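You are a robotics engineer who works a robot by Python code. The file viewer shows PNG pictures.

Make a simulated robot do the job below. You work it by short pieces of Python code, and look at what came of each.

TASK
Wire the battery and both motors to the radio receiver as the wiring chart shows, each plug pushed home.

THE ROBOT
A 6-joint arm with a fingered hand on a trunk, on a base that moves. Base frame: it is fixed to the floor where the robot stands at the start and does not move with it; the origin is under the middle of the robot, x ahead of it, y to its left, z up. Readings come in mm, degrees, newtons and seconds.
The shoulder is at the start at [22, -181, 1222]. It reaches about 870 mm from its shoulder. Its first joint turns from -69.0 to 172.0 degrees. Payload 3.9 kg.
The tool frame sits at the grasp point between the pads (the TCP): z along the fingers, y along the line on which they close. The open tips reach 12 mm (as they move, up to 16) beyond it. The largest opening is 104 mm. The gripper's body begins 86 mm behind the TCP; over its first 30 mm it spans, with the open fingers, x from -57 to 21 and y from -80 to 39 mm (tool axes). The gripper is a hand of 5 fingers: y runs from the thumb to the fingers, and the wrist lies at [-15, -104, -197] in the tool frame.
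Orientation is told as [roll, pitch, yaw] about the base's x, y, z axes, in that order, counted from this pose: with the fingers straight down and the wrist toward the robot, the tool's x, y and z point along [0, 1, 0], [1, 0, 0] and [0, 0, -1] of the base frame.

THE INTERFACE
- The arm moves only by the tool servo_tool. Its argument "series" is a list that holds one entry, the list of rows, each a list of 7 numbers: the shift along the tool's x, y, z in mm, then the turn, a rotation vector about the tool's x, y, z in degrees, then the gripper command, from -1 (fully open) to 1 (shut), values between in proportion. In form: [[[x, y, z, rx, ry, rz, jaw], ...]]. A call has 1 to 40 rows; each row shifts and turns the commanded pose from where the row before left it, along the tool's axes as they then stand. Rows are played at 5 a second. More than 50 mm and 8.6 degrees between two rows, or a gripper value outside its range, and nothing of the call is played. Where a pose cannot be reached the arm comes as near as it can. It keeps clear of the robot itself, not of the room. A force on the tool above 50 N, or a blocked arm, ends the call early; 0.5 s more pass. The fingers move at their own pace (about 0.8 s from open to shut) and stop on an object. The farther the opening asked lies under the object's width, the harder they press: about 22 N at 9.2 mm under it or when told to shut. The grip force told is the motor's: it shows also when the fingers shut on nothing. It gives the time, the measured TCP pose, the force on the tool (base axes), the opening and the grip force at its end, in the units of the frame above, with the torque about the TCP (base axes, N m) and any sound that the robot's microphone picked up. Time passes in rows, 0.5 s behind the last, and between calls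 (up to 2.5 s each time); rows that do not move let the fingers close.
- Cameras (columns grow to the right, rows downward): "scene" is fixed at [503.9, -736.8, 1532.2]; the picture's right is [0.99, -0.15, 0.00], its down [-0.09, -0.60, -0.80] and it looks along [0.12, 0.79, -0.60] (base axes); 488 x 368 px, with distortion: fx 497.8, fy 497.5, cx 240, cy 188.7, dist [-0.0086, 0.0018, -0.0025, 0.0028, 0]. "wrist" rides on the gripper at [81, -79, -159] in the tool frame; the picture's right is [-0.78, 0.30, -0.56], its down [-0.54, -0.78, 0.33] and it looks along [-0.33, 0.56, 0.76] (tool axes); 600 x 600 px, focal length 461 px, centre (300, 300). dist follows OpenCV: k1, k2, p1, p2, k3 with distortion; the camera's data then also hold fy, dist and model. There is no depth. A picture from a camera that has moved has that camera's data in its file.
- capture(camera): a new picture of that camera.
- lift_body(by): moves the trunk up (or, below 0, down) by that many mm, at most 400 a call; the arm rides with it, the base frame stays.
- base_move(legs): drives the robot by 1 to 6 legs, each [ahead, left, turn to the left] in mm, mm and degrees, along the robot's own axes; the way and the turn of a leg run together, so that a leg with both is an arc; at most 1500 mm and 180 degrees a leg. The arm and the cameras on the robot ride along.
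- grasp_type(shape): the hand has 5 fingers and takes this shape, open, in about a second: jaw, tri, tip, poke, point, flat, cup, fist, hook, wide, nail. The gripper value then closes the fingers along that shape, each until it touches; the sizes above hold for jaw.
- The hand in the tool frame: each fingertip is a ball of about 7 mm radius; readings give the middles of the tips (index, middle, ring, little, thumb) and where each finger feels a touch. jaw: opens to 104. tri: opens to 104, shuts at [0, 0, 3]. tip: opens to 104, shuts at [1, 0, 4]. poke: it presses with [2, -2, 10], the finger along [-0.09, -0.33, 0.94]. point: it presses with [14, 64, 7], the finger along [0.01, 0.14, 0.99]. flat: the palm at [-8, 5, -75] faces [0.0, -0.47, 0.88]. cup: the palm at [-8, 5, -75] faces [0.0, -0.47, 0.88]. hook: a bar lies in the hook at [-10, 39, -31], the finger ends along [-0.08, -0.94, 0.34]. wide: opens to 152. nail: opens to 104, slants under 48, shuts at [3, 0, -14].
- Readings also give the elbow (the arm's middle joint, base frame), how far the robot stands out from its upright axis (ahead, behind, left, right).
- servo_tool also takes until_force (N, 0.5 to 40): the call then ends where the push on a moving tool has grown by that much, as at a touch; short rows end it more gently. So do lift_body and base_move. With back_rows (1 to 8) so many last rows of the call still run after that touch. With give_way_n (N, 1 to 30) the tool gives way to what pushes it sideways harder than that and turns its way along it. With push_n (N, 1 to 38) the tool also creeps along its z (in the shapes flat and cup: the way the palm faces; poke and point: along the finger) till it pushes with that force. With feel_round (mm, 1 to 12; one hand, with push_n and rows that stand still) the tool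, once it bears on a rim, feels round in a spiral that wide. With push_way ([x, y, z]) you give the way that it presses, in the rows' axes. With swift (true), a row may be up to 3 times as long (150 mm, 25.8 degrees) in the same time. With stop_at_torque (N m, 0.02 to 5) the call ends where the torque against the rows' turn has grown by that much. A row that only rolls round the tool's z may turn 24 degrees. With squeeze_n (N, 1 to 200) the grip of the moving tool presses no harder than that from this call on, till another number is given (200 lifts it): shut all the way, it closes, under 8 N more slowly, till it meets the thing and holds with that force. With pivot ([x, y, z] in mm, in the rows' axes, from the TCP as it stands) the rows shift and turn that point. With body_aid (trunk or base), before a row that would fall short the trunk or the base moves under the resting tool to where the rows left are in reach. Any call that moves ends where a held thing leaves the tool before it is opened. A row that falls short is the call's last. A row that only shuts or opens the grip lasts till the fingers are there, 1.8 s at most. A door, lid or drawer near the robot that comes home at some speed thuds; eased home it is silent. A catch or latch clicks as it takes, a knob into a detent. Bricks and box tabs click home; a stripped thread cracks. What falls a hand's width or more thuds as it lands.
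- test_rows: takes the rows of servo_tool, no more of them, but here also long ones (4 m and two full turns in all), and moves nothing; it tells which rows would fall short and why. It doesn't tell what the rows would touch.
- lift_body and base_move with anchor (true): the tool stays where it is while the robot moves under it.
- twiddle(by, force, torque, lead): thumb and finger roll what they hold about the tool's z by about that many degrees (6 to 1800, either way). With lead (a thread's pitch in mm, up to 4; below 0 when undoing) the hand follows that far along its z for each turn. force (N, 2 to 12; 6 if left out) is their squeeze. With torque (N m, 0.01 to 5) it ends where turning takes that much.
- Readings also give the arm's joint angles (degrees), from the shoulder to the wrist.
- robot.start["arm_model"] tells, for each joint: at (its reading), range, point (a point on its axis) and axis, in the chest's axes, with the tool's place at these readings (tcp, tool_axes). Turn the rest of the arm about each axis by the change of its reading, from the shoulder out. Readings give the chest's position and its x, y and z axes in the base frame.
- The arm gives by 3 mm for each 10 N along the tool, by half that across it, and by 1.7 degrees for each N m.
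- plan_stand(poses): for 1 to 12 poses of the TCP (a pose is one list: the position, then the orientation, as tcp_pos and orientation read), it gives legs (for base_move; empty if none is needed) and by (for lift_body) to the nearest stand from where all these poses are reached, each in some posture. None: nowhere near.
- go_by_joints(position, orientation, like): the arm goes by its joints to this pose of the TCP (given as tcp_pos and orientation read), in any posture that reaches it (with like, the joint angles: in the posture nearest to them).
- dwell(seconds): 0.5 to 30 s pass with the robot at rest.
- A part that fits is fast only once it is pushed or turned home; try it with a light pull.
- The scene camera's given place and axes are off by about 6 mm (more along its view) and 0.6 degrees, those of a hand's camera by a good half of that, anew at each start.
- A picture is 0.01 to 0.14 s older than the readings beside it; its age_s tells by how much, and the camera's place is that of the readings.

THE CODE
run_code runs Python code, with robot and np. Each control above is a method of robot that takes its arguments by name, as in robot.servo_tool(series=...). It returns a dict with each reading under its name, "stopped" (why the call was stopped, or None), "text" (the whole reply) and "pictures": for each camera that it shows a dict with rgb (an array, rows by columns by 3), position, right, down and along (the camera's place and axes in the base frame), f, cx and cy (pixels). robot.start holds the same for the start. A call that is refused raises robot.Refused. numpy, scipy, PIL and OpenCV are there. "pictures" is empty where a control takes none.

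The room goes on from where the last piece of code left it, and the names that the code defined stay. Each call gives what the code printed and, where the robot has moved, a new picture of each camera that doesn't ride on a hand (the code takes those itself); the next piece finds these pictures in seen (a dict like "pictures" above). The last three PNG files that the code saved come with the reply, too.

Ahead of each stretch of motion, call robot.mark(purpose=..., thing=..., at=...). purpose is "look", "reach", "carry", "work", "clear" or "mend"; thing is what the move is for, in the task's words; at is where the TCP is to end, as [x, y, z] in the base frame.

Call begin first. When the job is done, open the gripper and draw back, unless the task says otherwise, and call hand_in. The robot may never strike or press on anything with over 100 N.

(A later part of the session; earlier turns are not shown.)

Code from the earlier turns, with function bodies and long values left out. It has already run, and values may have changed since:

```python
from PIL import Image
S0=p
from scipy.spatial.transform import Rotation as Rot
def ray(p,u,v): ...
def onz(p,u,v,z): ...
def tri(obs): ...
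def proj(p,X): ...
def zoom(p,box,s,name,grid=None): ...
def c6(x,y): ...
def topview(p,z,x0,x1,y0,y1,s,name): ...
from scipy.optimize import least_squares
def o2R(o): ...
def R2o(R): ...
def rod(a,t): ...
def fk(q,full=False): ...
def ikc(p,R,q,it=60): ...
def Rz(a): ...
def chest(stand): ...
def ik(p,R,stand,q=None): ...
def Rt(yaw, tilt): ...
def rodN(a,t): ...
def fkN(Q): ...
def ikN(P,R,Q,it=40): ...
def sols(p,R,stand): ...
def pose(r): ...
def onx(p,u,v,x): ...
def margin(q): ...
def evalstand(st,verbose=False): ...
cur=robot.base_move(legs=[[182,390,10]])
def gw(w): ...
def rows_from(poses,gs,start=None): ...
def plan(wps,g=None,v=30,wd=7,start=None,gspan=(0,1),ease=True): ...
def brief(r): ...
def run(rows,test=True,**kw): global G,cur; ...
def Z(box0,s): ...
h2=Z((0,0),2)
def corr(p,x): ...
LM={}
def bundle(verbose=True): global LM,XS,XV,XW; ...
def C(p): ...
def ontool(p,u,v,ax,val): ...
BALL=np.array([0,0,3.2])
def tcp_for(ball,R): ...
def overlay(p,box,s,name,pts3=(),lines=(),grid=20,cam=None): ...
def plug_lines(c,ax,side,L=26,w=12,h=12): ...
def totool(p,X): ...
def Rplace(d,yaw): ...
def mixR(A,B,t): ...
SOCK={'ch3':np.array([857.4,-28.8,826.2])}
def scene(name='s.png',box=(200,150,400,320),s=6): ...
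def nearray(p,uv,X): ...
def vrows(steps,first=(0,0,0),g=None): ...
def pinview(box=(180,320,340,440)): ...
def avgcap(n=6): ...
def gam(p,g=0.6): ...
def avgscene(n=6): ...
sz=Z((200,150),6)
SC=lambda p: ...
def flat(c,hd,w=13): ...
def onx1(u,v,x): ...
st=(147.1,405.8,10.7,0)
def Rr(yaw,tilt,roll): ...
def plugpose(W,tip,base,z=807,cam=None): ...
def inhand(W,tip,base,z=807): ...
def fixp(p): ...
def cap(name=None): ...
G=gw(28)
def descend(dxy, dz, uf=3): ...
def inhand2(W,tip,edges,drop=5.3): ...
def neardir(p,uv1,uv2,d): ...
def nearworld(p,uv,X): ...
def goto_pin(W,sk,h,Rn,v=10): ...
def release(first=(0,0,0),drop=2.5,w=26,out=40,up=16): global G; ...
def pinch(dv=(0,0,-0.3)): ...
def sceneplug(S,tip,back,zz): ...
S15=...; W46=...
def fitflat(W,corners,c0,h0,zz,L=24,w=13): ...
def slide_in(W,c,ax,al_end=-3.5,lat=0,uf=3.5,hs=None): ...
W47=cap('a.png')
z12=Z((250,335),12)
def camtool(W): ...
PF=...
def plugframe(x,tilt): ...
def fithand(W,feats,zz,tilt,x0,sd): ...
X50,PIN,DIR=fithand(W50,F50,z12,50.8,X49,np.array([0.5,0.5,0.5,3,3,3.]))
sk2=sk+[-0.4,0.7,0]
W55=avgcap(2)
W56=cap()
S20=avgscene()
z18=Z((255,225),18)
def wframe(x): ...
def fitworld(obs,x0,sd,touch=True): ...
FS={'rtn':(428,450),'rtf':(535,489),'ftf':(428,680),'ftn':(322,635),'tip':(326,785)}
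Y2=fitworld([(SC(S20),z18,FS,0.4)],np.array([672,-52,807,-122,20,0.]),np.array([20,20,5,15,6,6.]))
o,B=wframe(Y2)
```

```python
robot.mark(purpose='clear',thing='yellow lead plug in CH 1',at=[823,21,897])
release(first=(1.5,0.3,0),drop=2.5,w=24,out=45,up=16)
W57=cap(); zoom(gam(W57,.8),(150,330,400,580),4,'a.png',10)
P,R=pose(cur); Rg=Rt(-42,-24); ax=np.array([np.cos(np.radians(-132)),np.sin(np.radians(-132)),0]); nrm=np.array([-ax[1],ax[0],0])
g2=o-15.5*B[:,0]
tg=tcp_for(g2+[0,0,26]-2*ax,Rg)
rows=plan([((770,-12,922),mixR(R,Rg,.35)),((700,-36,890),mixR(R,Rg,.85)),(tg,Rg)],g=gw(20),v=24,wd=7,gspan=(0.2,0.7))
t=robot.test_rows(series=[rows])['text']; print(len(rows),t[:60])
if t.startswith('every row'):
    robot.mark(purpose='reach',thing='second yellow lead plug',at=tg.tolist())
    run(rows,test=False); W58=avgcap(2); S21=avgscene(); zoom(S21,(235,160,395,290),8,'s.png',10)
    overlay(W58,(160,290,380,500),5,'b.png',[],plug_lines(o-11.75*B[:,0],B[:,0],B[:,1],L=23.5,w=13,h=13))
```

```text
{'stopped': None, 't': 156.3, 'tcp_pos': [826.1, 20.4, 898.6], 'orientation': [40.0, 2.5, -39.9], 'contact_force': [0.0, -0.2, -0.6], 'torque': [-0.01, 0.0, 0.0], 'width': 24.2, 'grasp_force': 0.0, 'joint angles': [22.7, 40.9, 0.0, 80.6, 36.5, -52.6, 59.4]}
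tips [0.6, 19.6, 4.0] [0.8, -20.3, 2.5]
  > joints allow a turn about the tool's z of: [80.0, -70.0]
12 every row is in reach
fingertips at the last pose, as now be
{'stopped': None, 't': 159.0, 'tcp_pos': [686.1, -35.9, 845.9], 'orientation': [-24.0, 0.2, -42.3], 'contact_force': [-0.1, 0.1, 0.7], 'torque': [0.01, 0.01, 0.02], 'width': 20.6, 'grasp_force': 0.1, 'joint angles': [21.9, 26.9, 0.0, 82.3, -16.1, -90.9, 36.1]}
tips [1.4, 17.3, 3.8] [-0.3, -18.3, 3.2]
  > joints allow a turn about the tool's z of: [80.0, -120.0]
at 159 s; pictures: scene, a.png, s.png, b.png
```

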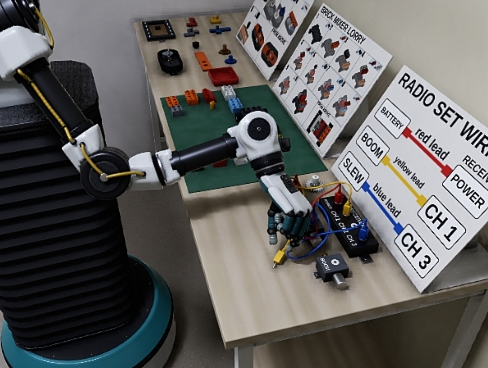

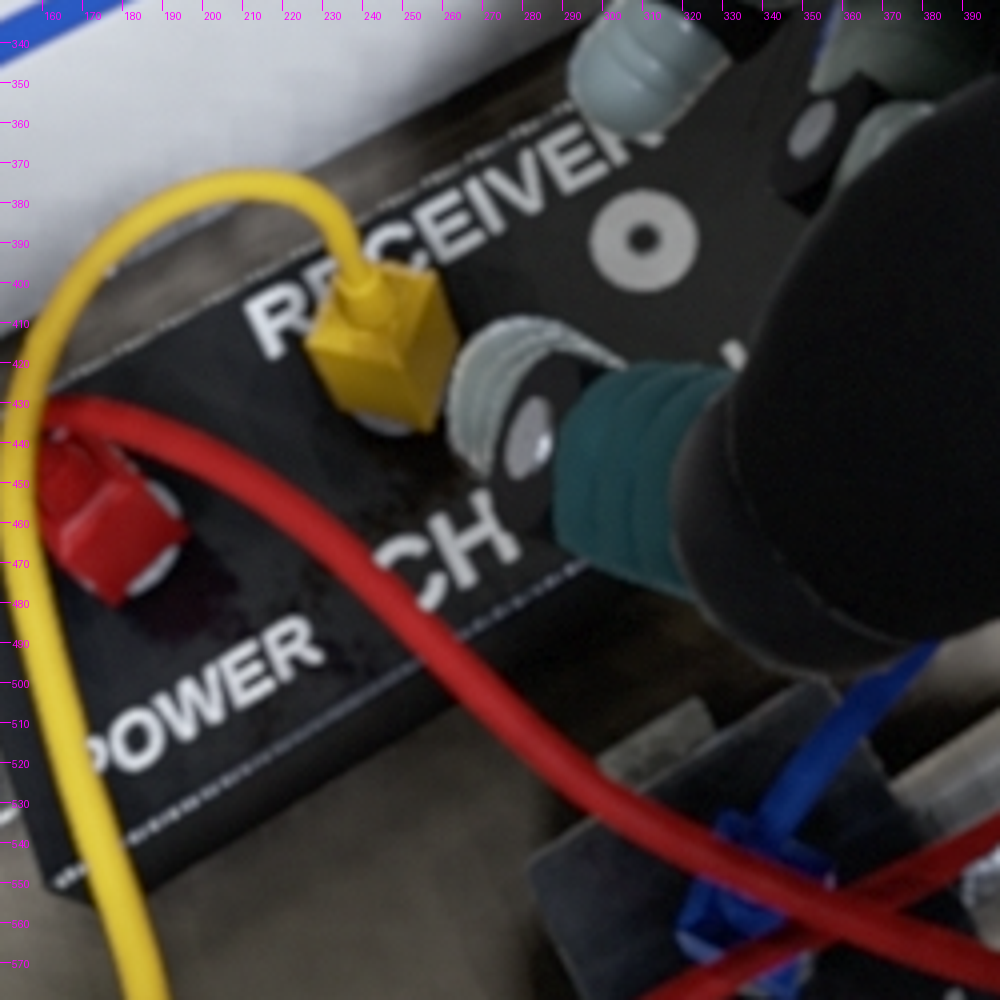

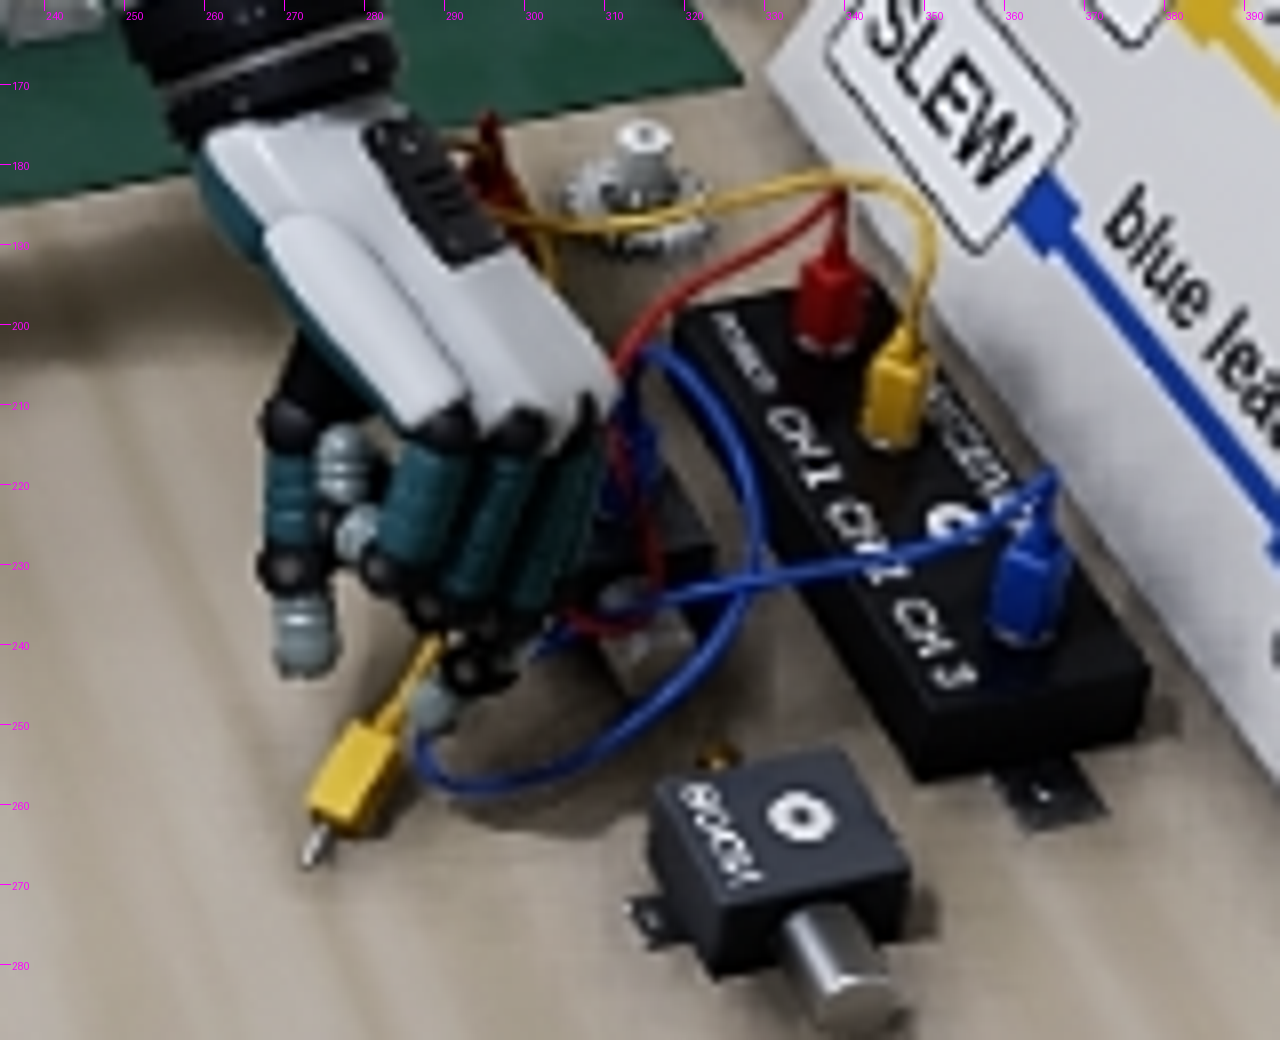

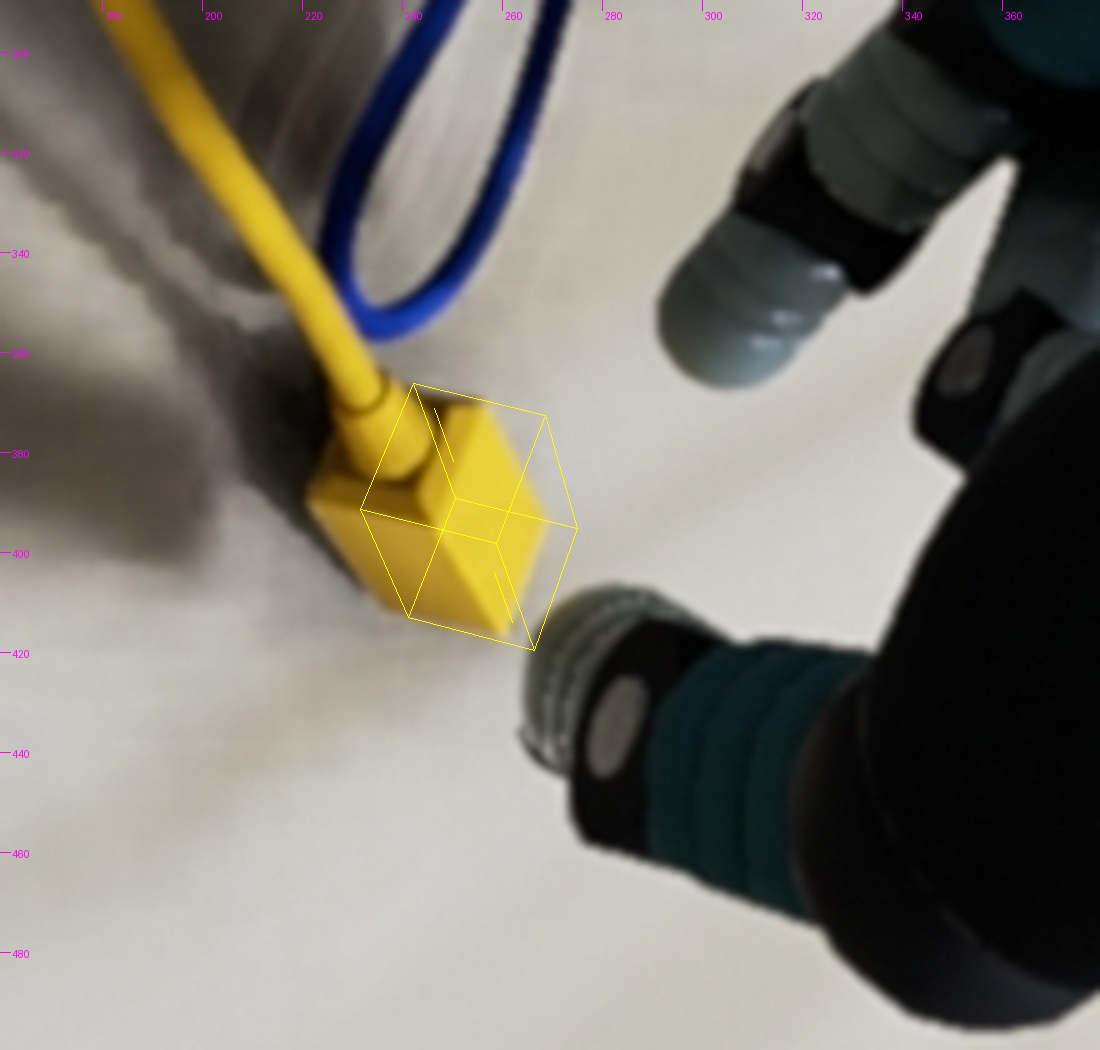

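```python
zc=Z((160,290),5)
FW={'rbn':(305,497),'rtn':(443,530),'rtf':(487,405),'ftf':(550,520),'ftn':(507,637),'fbn':(385,605),'srb':(385,436),'sre':(358,383)}
Y2=fitworld([(SC(S20),z18,FS,0.8),(C(W58),zc,FW,0.8)],Y2,np.array([10,10,5,10,8,6.]))
o,B=wframe(Y2); g2=o-15.5*B[:,0]; print(g2)
Bl=W58['tcp']+W58['R']@BALL; print(Bl,g2-Bl)
overlay(W58,(160,290,380,500),5,'b.png',[],plug_lines(o-11.75*B[:,0],B[:,0],B[:,1],L=23.5,w=13,h=13))
```

```text
x [ 675.58  -49.69  805.25 -131.36   19.3     1.58] sd [0.25 0.49 0.39 0.63 0.65 1.16] 
res [ 0.6  0.3  0.2  0.5  0.7 -0.9  1.  -0.8  1.  -1.2  0.1  0.3 -1.9 -0.4  0.5 -1.4  0.6 -0.8 -0.5  0.4 -0.2  1.   2.   1.1  0.1  0.5  0.1  0.2 -0.3  0.1 -0.8
  0.3 -1.5]
[685.24 -38.71 810.38]
[685.73 -38.66 841.18] [ -0.49  -0.06 -30.81]
at 159 s; pictures: b.png
```

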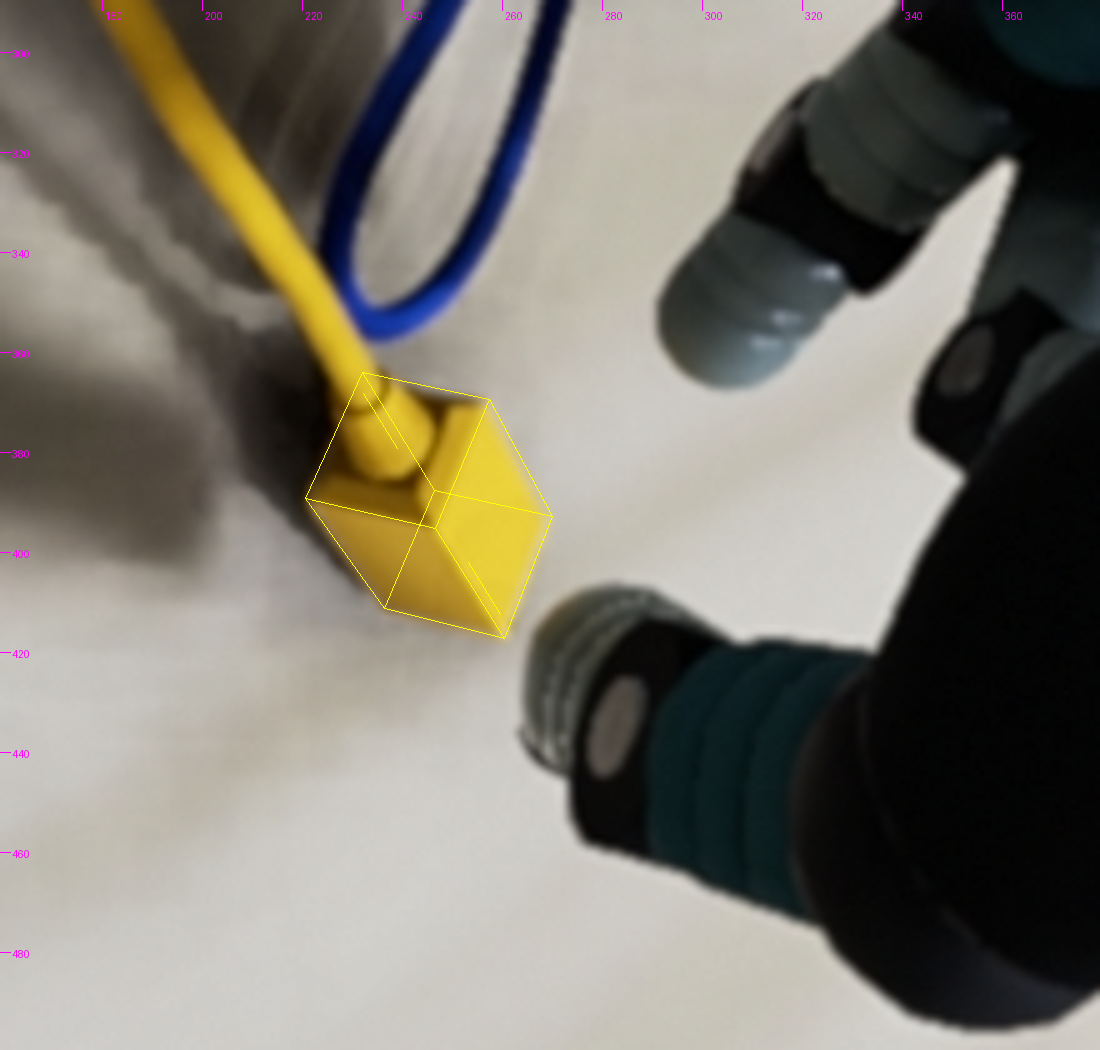

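```python
Rg=Rt(-41.5,-28); g2=o-15*B[:,0]; poses=[]
for t,h in ((0.2,25),(0.5,18),(0.8,11.5),(1,6.5),(1,3.5),(1,1.5),(1,0.2)):
    Ri=mixR(W58['R'],Rg,t); poses.append((tcp_for(g2+[0,0,h],Ri),Ri))
run(rows_from(poses,[G]*len(poses),(W58['tcp'],W58['R'])),test=False,until_force=3.5)
W59=cap(); print('ball',W59['tcp']+W59['R']@BALL); zoom(gam(W59,.8),(200,290,380,470),6,'b.png',10); S22=scene(box=(250,215,320,285),s=14)
```

```text
{'stopped': None, 't': 160.9, 'tcp_pos': [686.2, -36.5, 814.0], 'orientation': [-27.9, 0.0, -41.8], 'contact_force': [0.1, 0.5, 0.3], 'torque': [-0.01, 0.01, 0.02], 'width': 20.6, 'grasp_force': 0.2, 'joint angles': [22.4, 23.8, 0.0, 75.4, -21.8, -86.3, 35.9]}
tips [1.4, 17.3, 3.8] [-0.3, -18.3, 3.2]
  > joints allow a turn about the tool's z of: [70.0, -110.0]
ball [685.32 -39.22 810.64]
at 161 s; pictures: scene, b.png, s.png
```

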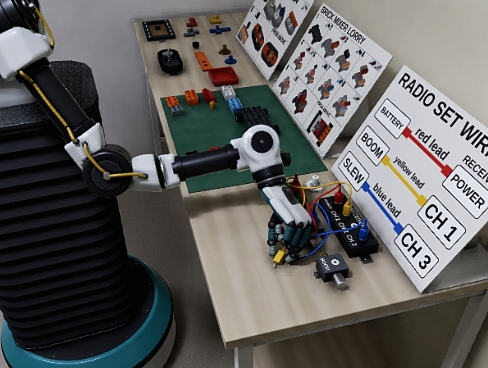

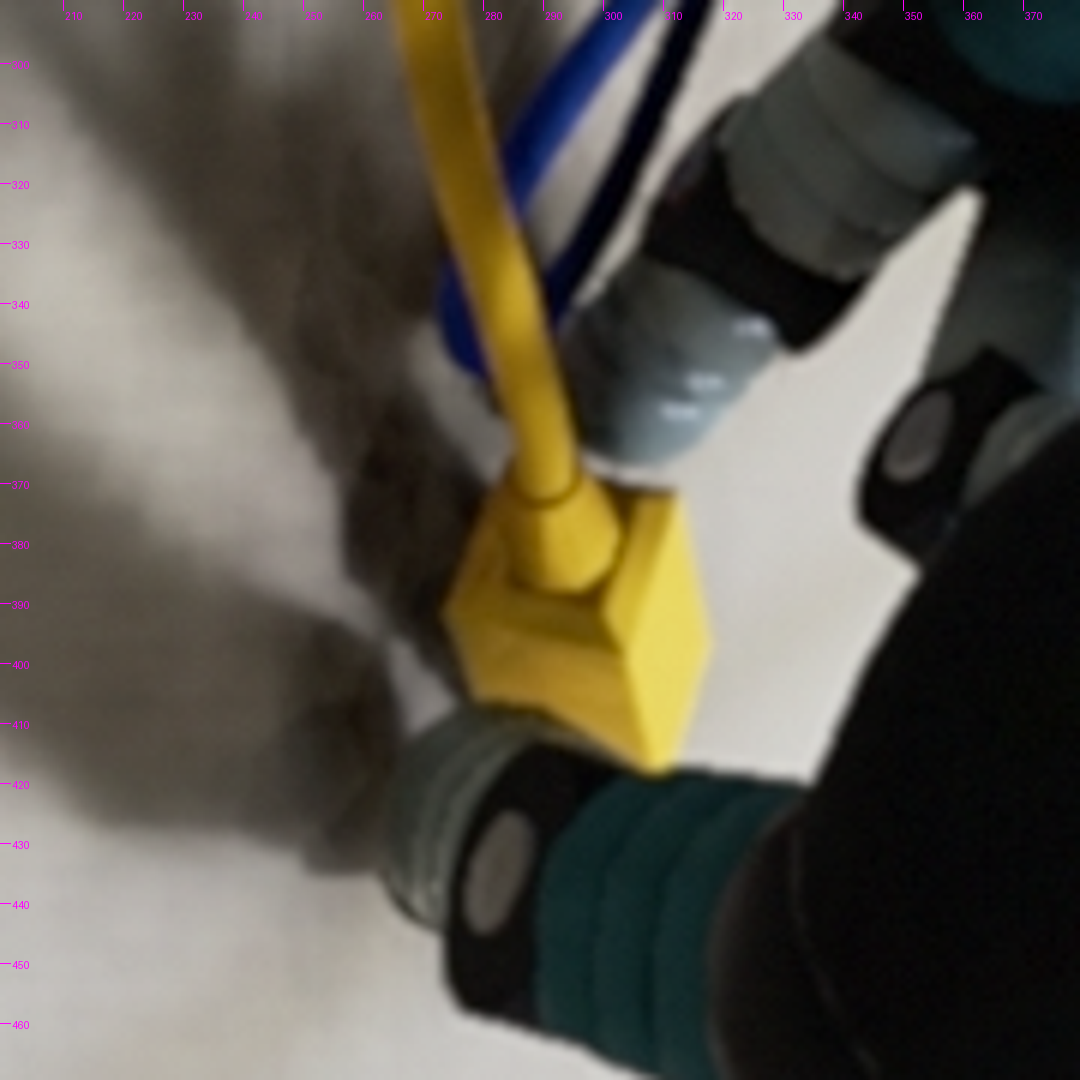

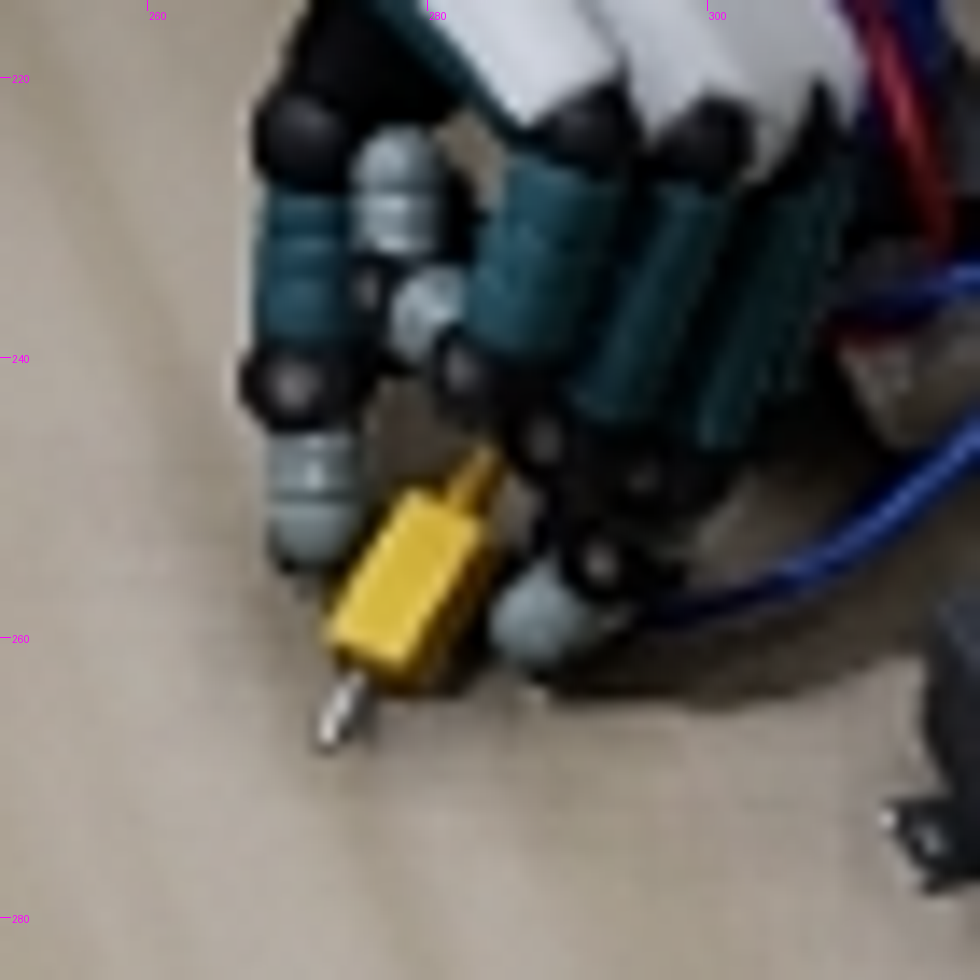

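```python
robot.mark(purpose='work',thing='second yellow lead plug',at=cur['tcp_pos'])
pinch(dv=-0.8*nrm)
W60=avgcap(3); zoom(gam(W60,.8),(250,335,340,425),12,'b.png',5); S23=avgscene(); zoom(S23,(258,233,303,278),22,'s.png',5)
print(W60['tcp'])
```

```text
{'stopped': None, 't': 162.9, 'tcp_pos': [684.5, -35.9, 815.4], 'orientation': [-27.9, 0.0, -41.8], 'contact_force': [-0.5, 1.1, 0.4], 'torque': [0.0, -0.02, 0.02], 'width': 10.6, 'grasp_force': 21.8, 'joint angles': [22.3, 23.8, 0.0, 75.6, -21.8, -86.4, 35.9]}
tips [0.6, 11.3, 3.2] [-0.2, -11.1, 2.5]
  > mean force: [0.0, 0.12, 0.13]
  > touch: [[1.4, 6.6, 2.9], -, -, -, [-0.2, -5.9, 2.0]]
  > joints allow a turn about the tool's z of: [70.0, -110.0]
[685.04 -38.41 812.95]
at 163 s; pictures: scene, b.png, s.png
```

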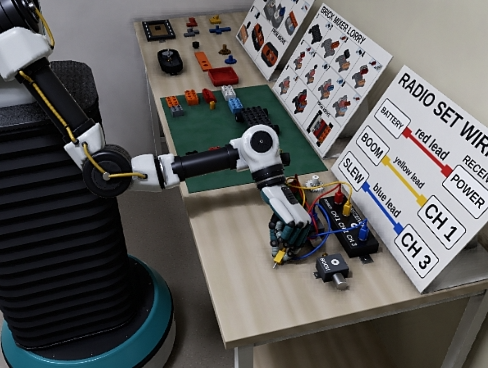

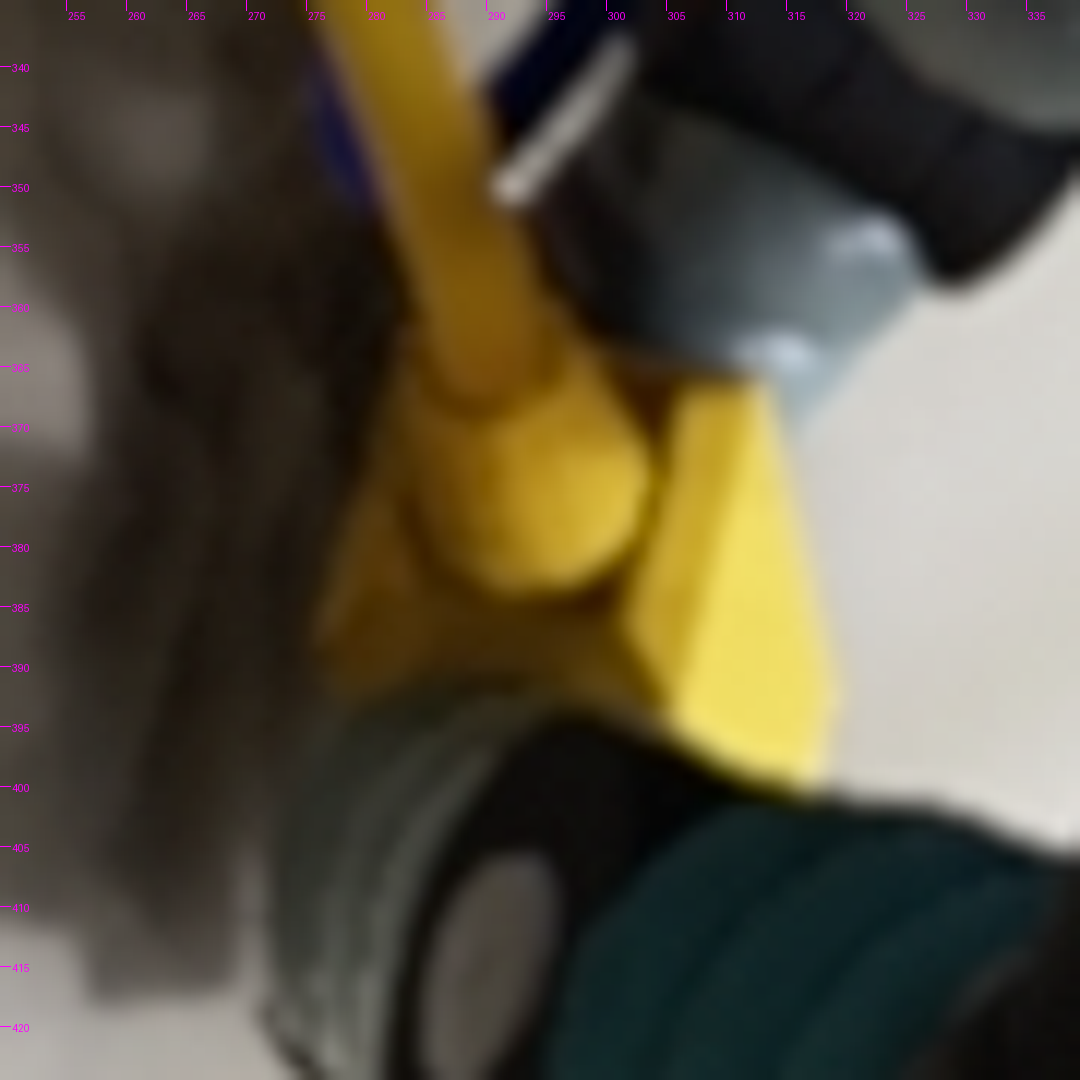

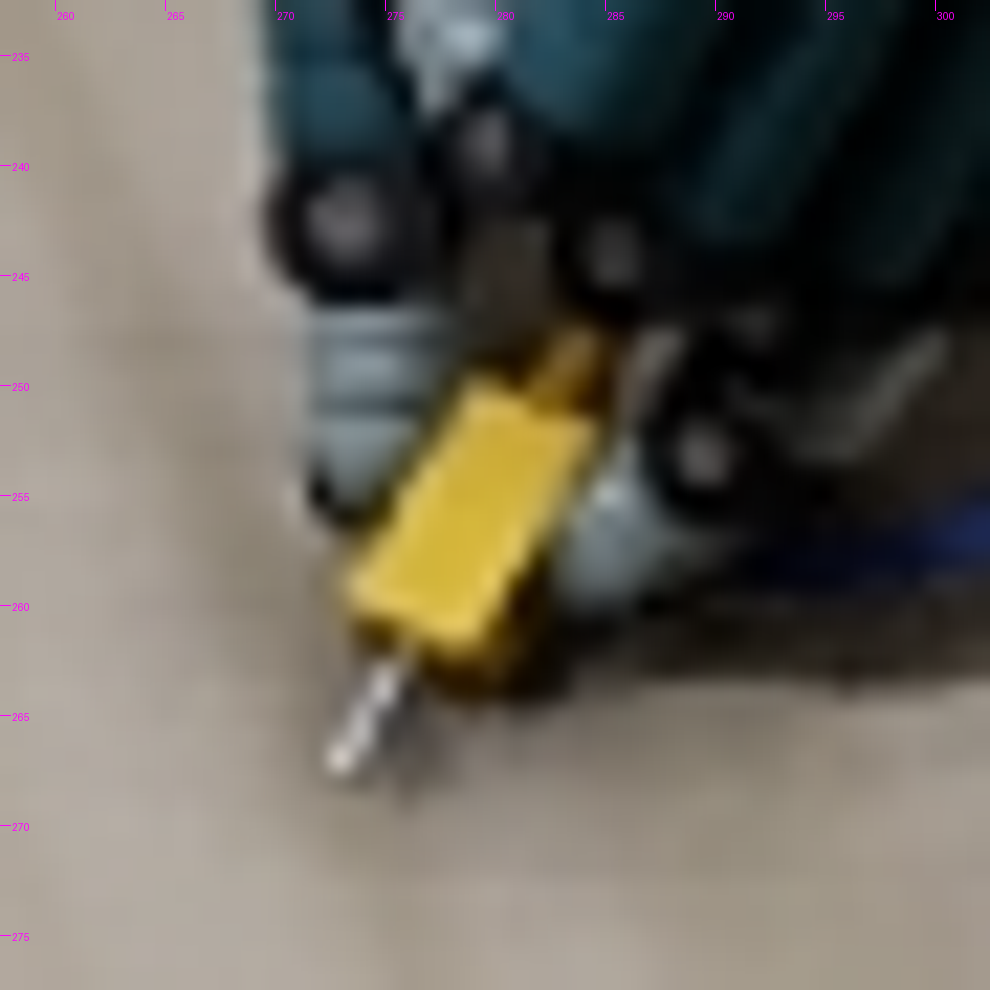

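```python
F60={'rtn':(670,725),'rtf':(765,385),'ftf':(840,695),'rbn':(308,645),'srb':(535,487),'sre':(485,335)}
X60,PIN,DIR=fithand(W60,F60,z12,47,np.array([15,0.4,-0.5,0,0,0.]),np.array([1.5,0.7,1.5,3,3,3.])); print(PIN,DIR)
SOCK['boom']=onz(SC(S0),*c6(870,672),826.5); print(SOCK['boom'])
Rp=Rplace(DIR,-40); tp=SOCK['boom']+[0,0,58]-Rp@PIN; print(tp,R2o(Rp),sols(tp,Rp,st))
robot.mark(purpose='carry',thing='second yellow lead plug to BOOM',at=tp.tolist())
P,R=pose(cur)
rows=plan([(P+[-1,1,16],R),((690,-34,872),mixR(R,Rp,.2)),((730,-52,912),mixR(R,Rp,.6)),(tp,Rp)],v=17,wd=6)
t=robot.test_rows(series=[rows])['text']; print(len(rows),t[:60])
if t.startswith('every row'):
    run(rows,test=False); W61=avgcap(3); S24=scene()
    overlay(W61,(0,0,600,600),2,'a.png',[SOCK['boom'],W61['tcp']+W61['R']@PIN],grid=50)
    zoom(gam(W61,.8),(250,335,340,425),12,'b.png',5)
```

```text
x [15.75  0.09 -0.43 -0.93 -0.72 -0.42] sd [0.99 0.47 0.31 1.04 0.71 0.7 ] 
res [-0.1 -0.8  0.7 -0.3  0.1  0.  -0.6 -0.1 -0.3  0.4  0.3  0.6  0.5 -0.4  0.  -0.3 -0.2 -0.1]
[-18.86  -0.12  23.87] [-0.69 -0.01  0.72]
[781.85 -86.59 826.5 ]
[779.93 -88.72 914.78] [ 43.72  -0.41 -40.  ] [[9, 61, 77, 64, -35, 53], [-65, 122, 53, -117, -26, -49], [-60, 118, 78, 110, 21, 75], [14, 61, 52, -83, 35, -169]]
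15 every row is in reach
fingertips at the last pose, as now be
{'stopped': None, 't': 166.4, 'tcp_pos': [780.0, -89.8, 914.7], 'orientation': [43.9, -0.7, -39.6], 'contact_force': [0.2, 0.3, 0.3], 'torque': [-0.01, 0.0, -0.01], 'width': 10.1, 'grasp_force': 21.8, 'joint angles': [7.8, 61.3, 0.0, 78.4, 63.9, -34.2, 53.5]}
tips [1.2, 10.0, 3.4] [-0.2, -11.1, 2.5]
  > touch: [[0.2, 6.6, 2.7], -, -, -, [0.1, -5.7, 1.8]]
  > joints allow a turn about the tool's z of: [90.0, -10.0]
at 167 s; pictures: scene, s.png, a.png, b.png
```

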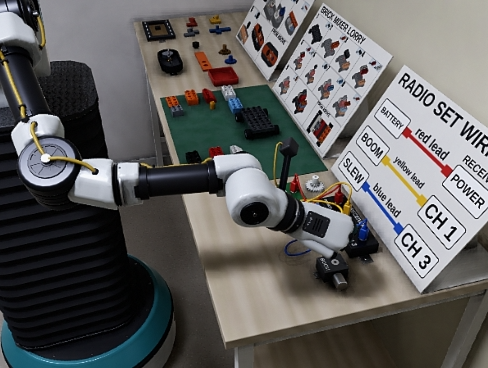

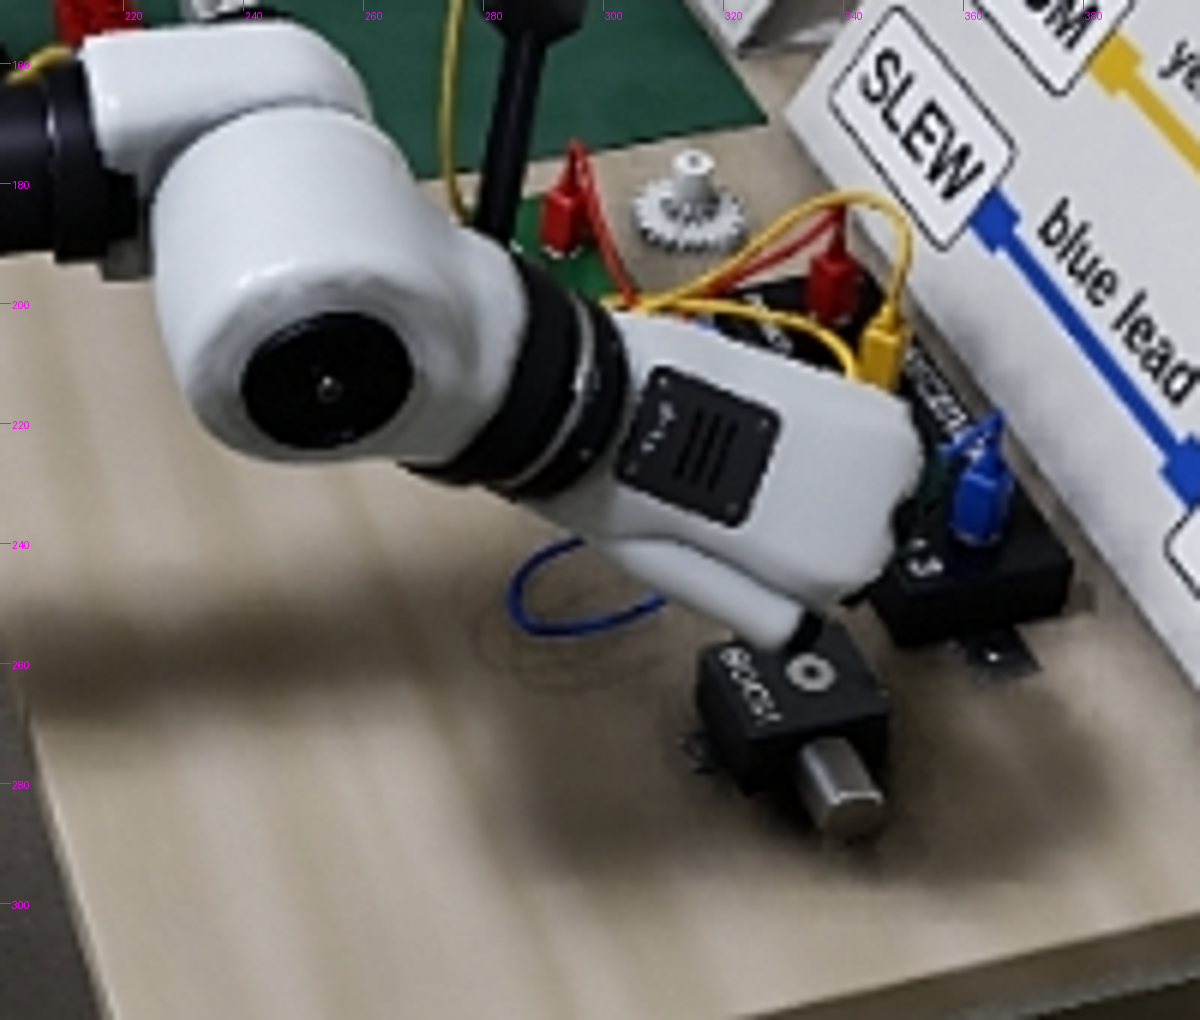

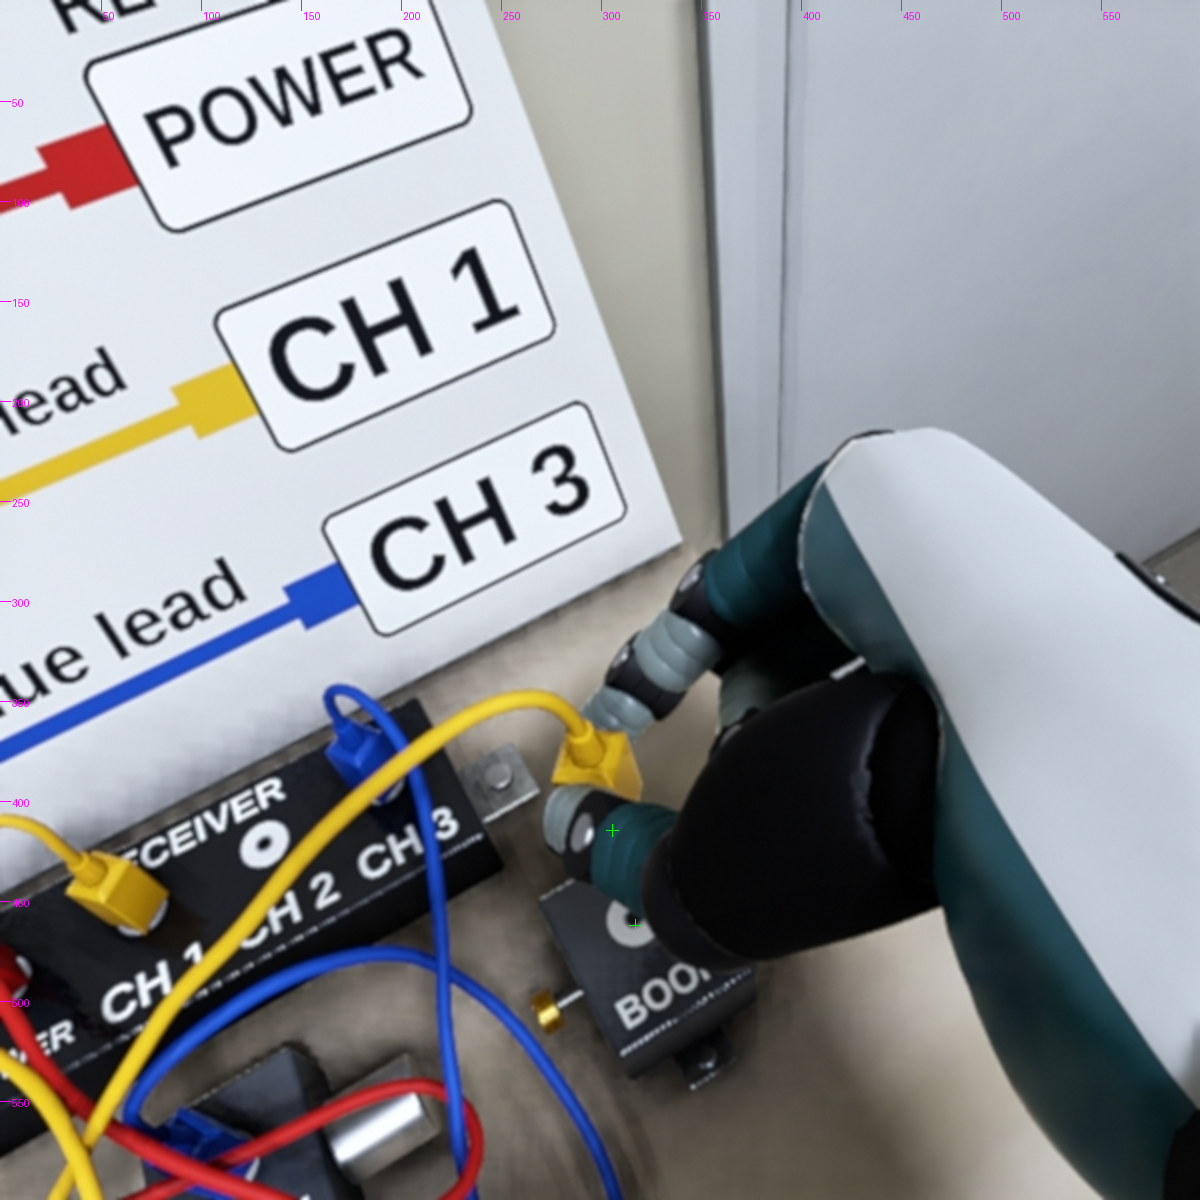

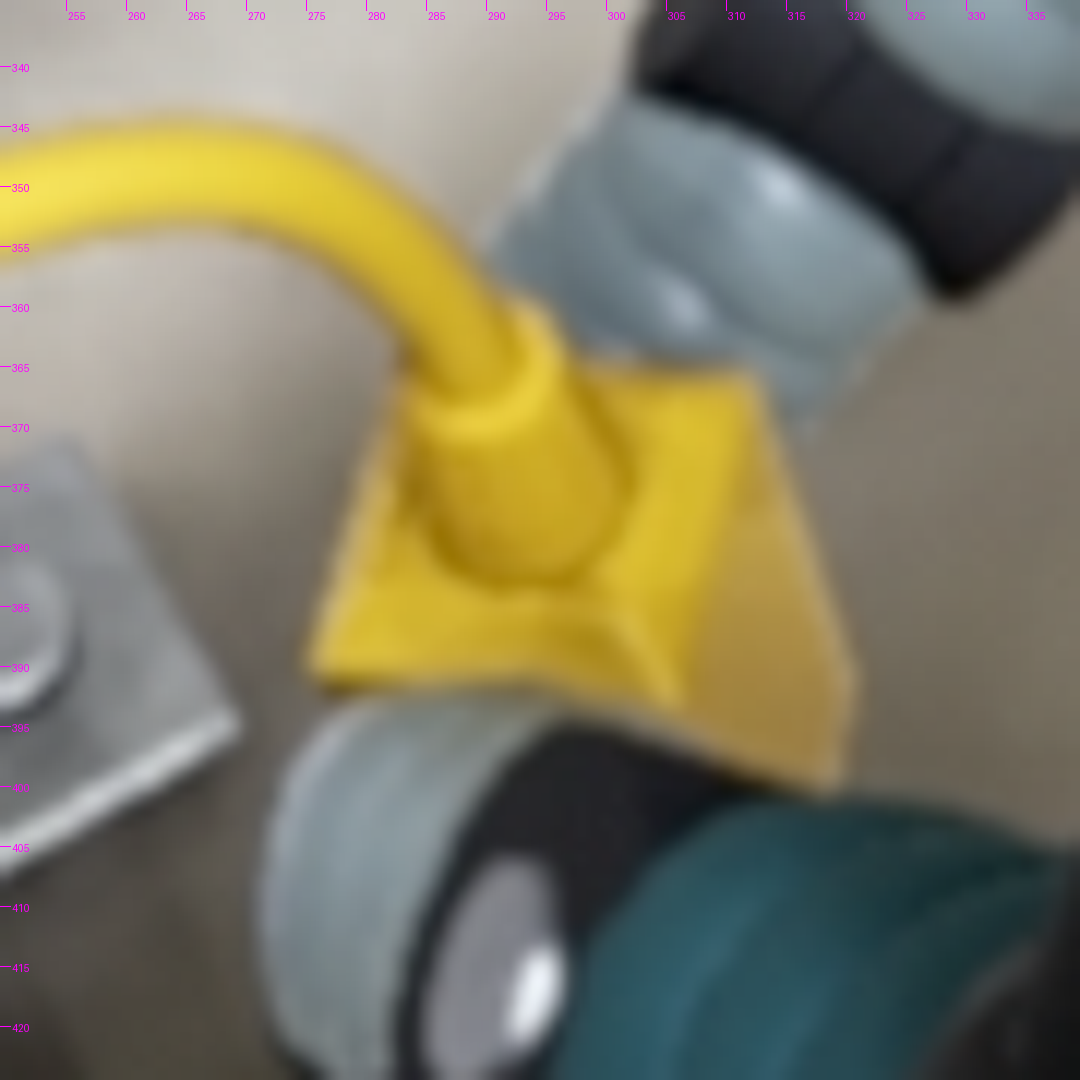

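```python
F61={'rtn':(676,728),'rtf':(758,375),'ftf':(860,675),'rbn':(305,670),'srb':(522,482),'sre':(472,352)}
X61,PIN,DIR=fithand(W61,F61,z12,47,X60,np.array([0.7,0.7,0.7,3,4,4.])); print(PIN,DIR)
TV61=topview(C(W61),826.5,740,810,-125,-50,12,'a.png')
print(onz(C(W61),*h2(265,844),826.6),LM['ch2'])
```

```text
x [15.66  0.07 -0.2  -2.85 -2.7   1.43] sd [0.61 0.3  0.23 1.04 0.72 0.7 ] 
res [-0.3 -1.1  0.3  0.  -0.3 -0.   0.  -0.9  0.6  1.8 -0.4  0.2 -0.1 -0.   0.3 -0.6 -0.5  0.5]
[-19.64   0.82  22.96] [-0.71  0.03  0.7 ]
[855.61   9.61 826.6 ] [853.36   9.93 826.64]
at 167 s; pictures: a.png
```

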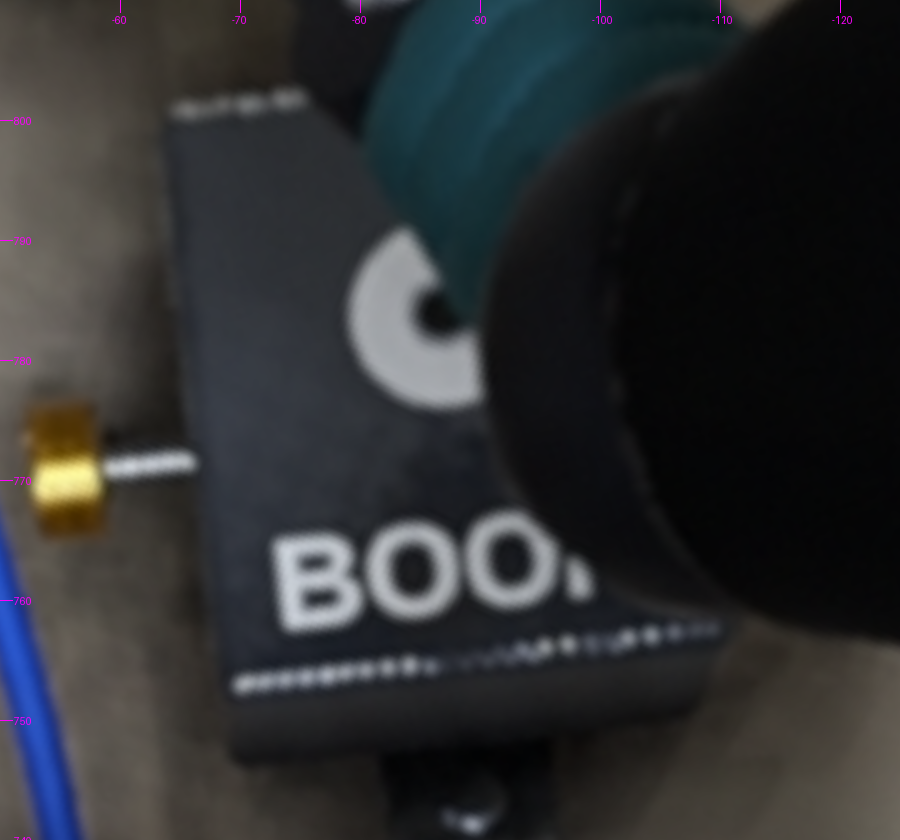

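```python
sk=np.array([783.75,-86.75,826.5]); sk_aim=sk+[-0.5,0,0]
Rp=Rplace(DIR,-40)
goto_pin(W61,sk_aim,4.5,Rp,v=14); W62=avgcap(3)
B_=topview(C(W62),826.5,740,810,-125,-50,12,None)
im=Image.new('RGB',(B_.width*2,B_.height)); im.paste(TV61,(0,0)); im.paste(B_,(B_.width,0)); im.save('a.png')
zoom(gam(W62,.8),(250,335,340,425),12,'b.png',5)
print('pin',W62['tcp']+W62['R']@PIN-sk)
```

```text
{'stopped': None, 't': 168.6, 'tcp_pos': [779.6, -88.4, 860.1], 'orientation': [45.8, 1.7, -40.1], 'contact_force': [0.1, -0.6, 0.0], 'torque': [0.03, 0.0, -0.01], 'width': 10.1, 'grasp_force': 22.3, 'joint angles': [11.8, 54.7, 0.0, 70.1, 67.7, -33.6, 43.6]}
tips [1.2, 10.0, 3.4] [-0.2, -11.1, 2.5]
  > touch: [[1.2, 6.8, 3.3], -, -, -, [0.3, -5.9, 2.1]]
  > joints allow a turn about the tool's z of: [80.0, -10.0]
pin [-0.78  0.55  3.47]
at 169 s; pictures: scene, a.png, b.png
```

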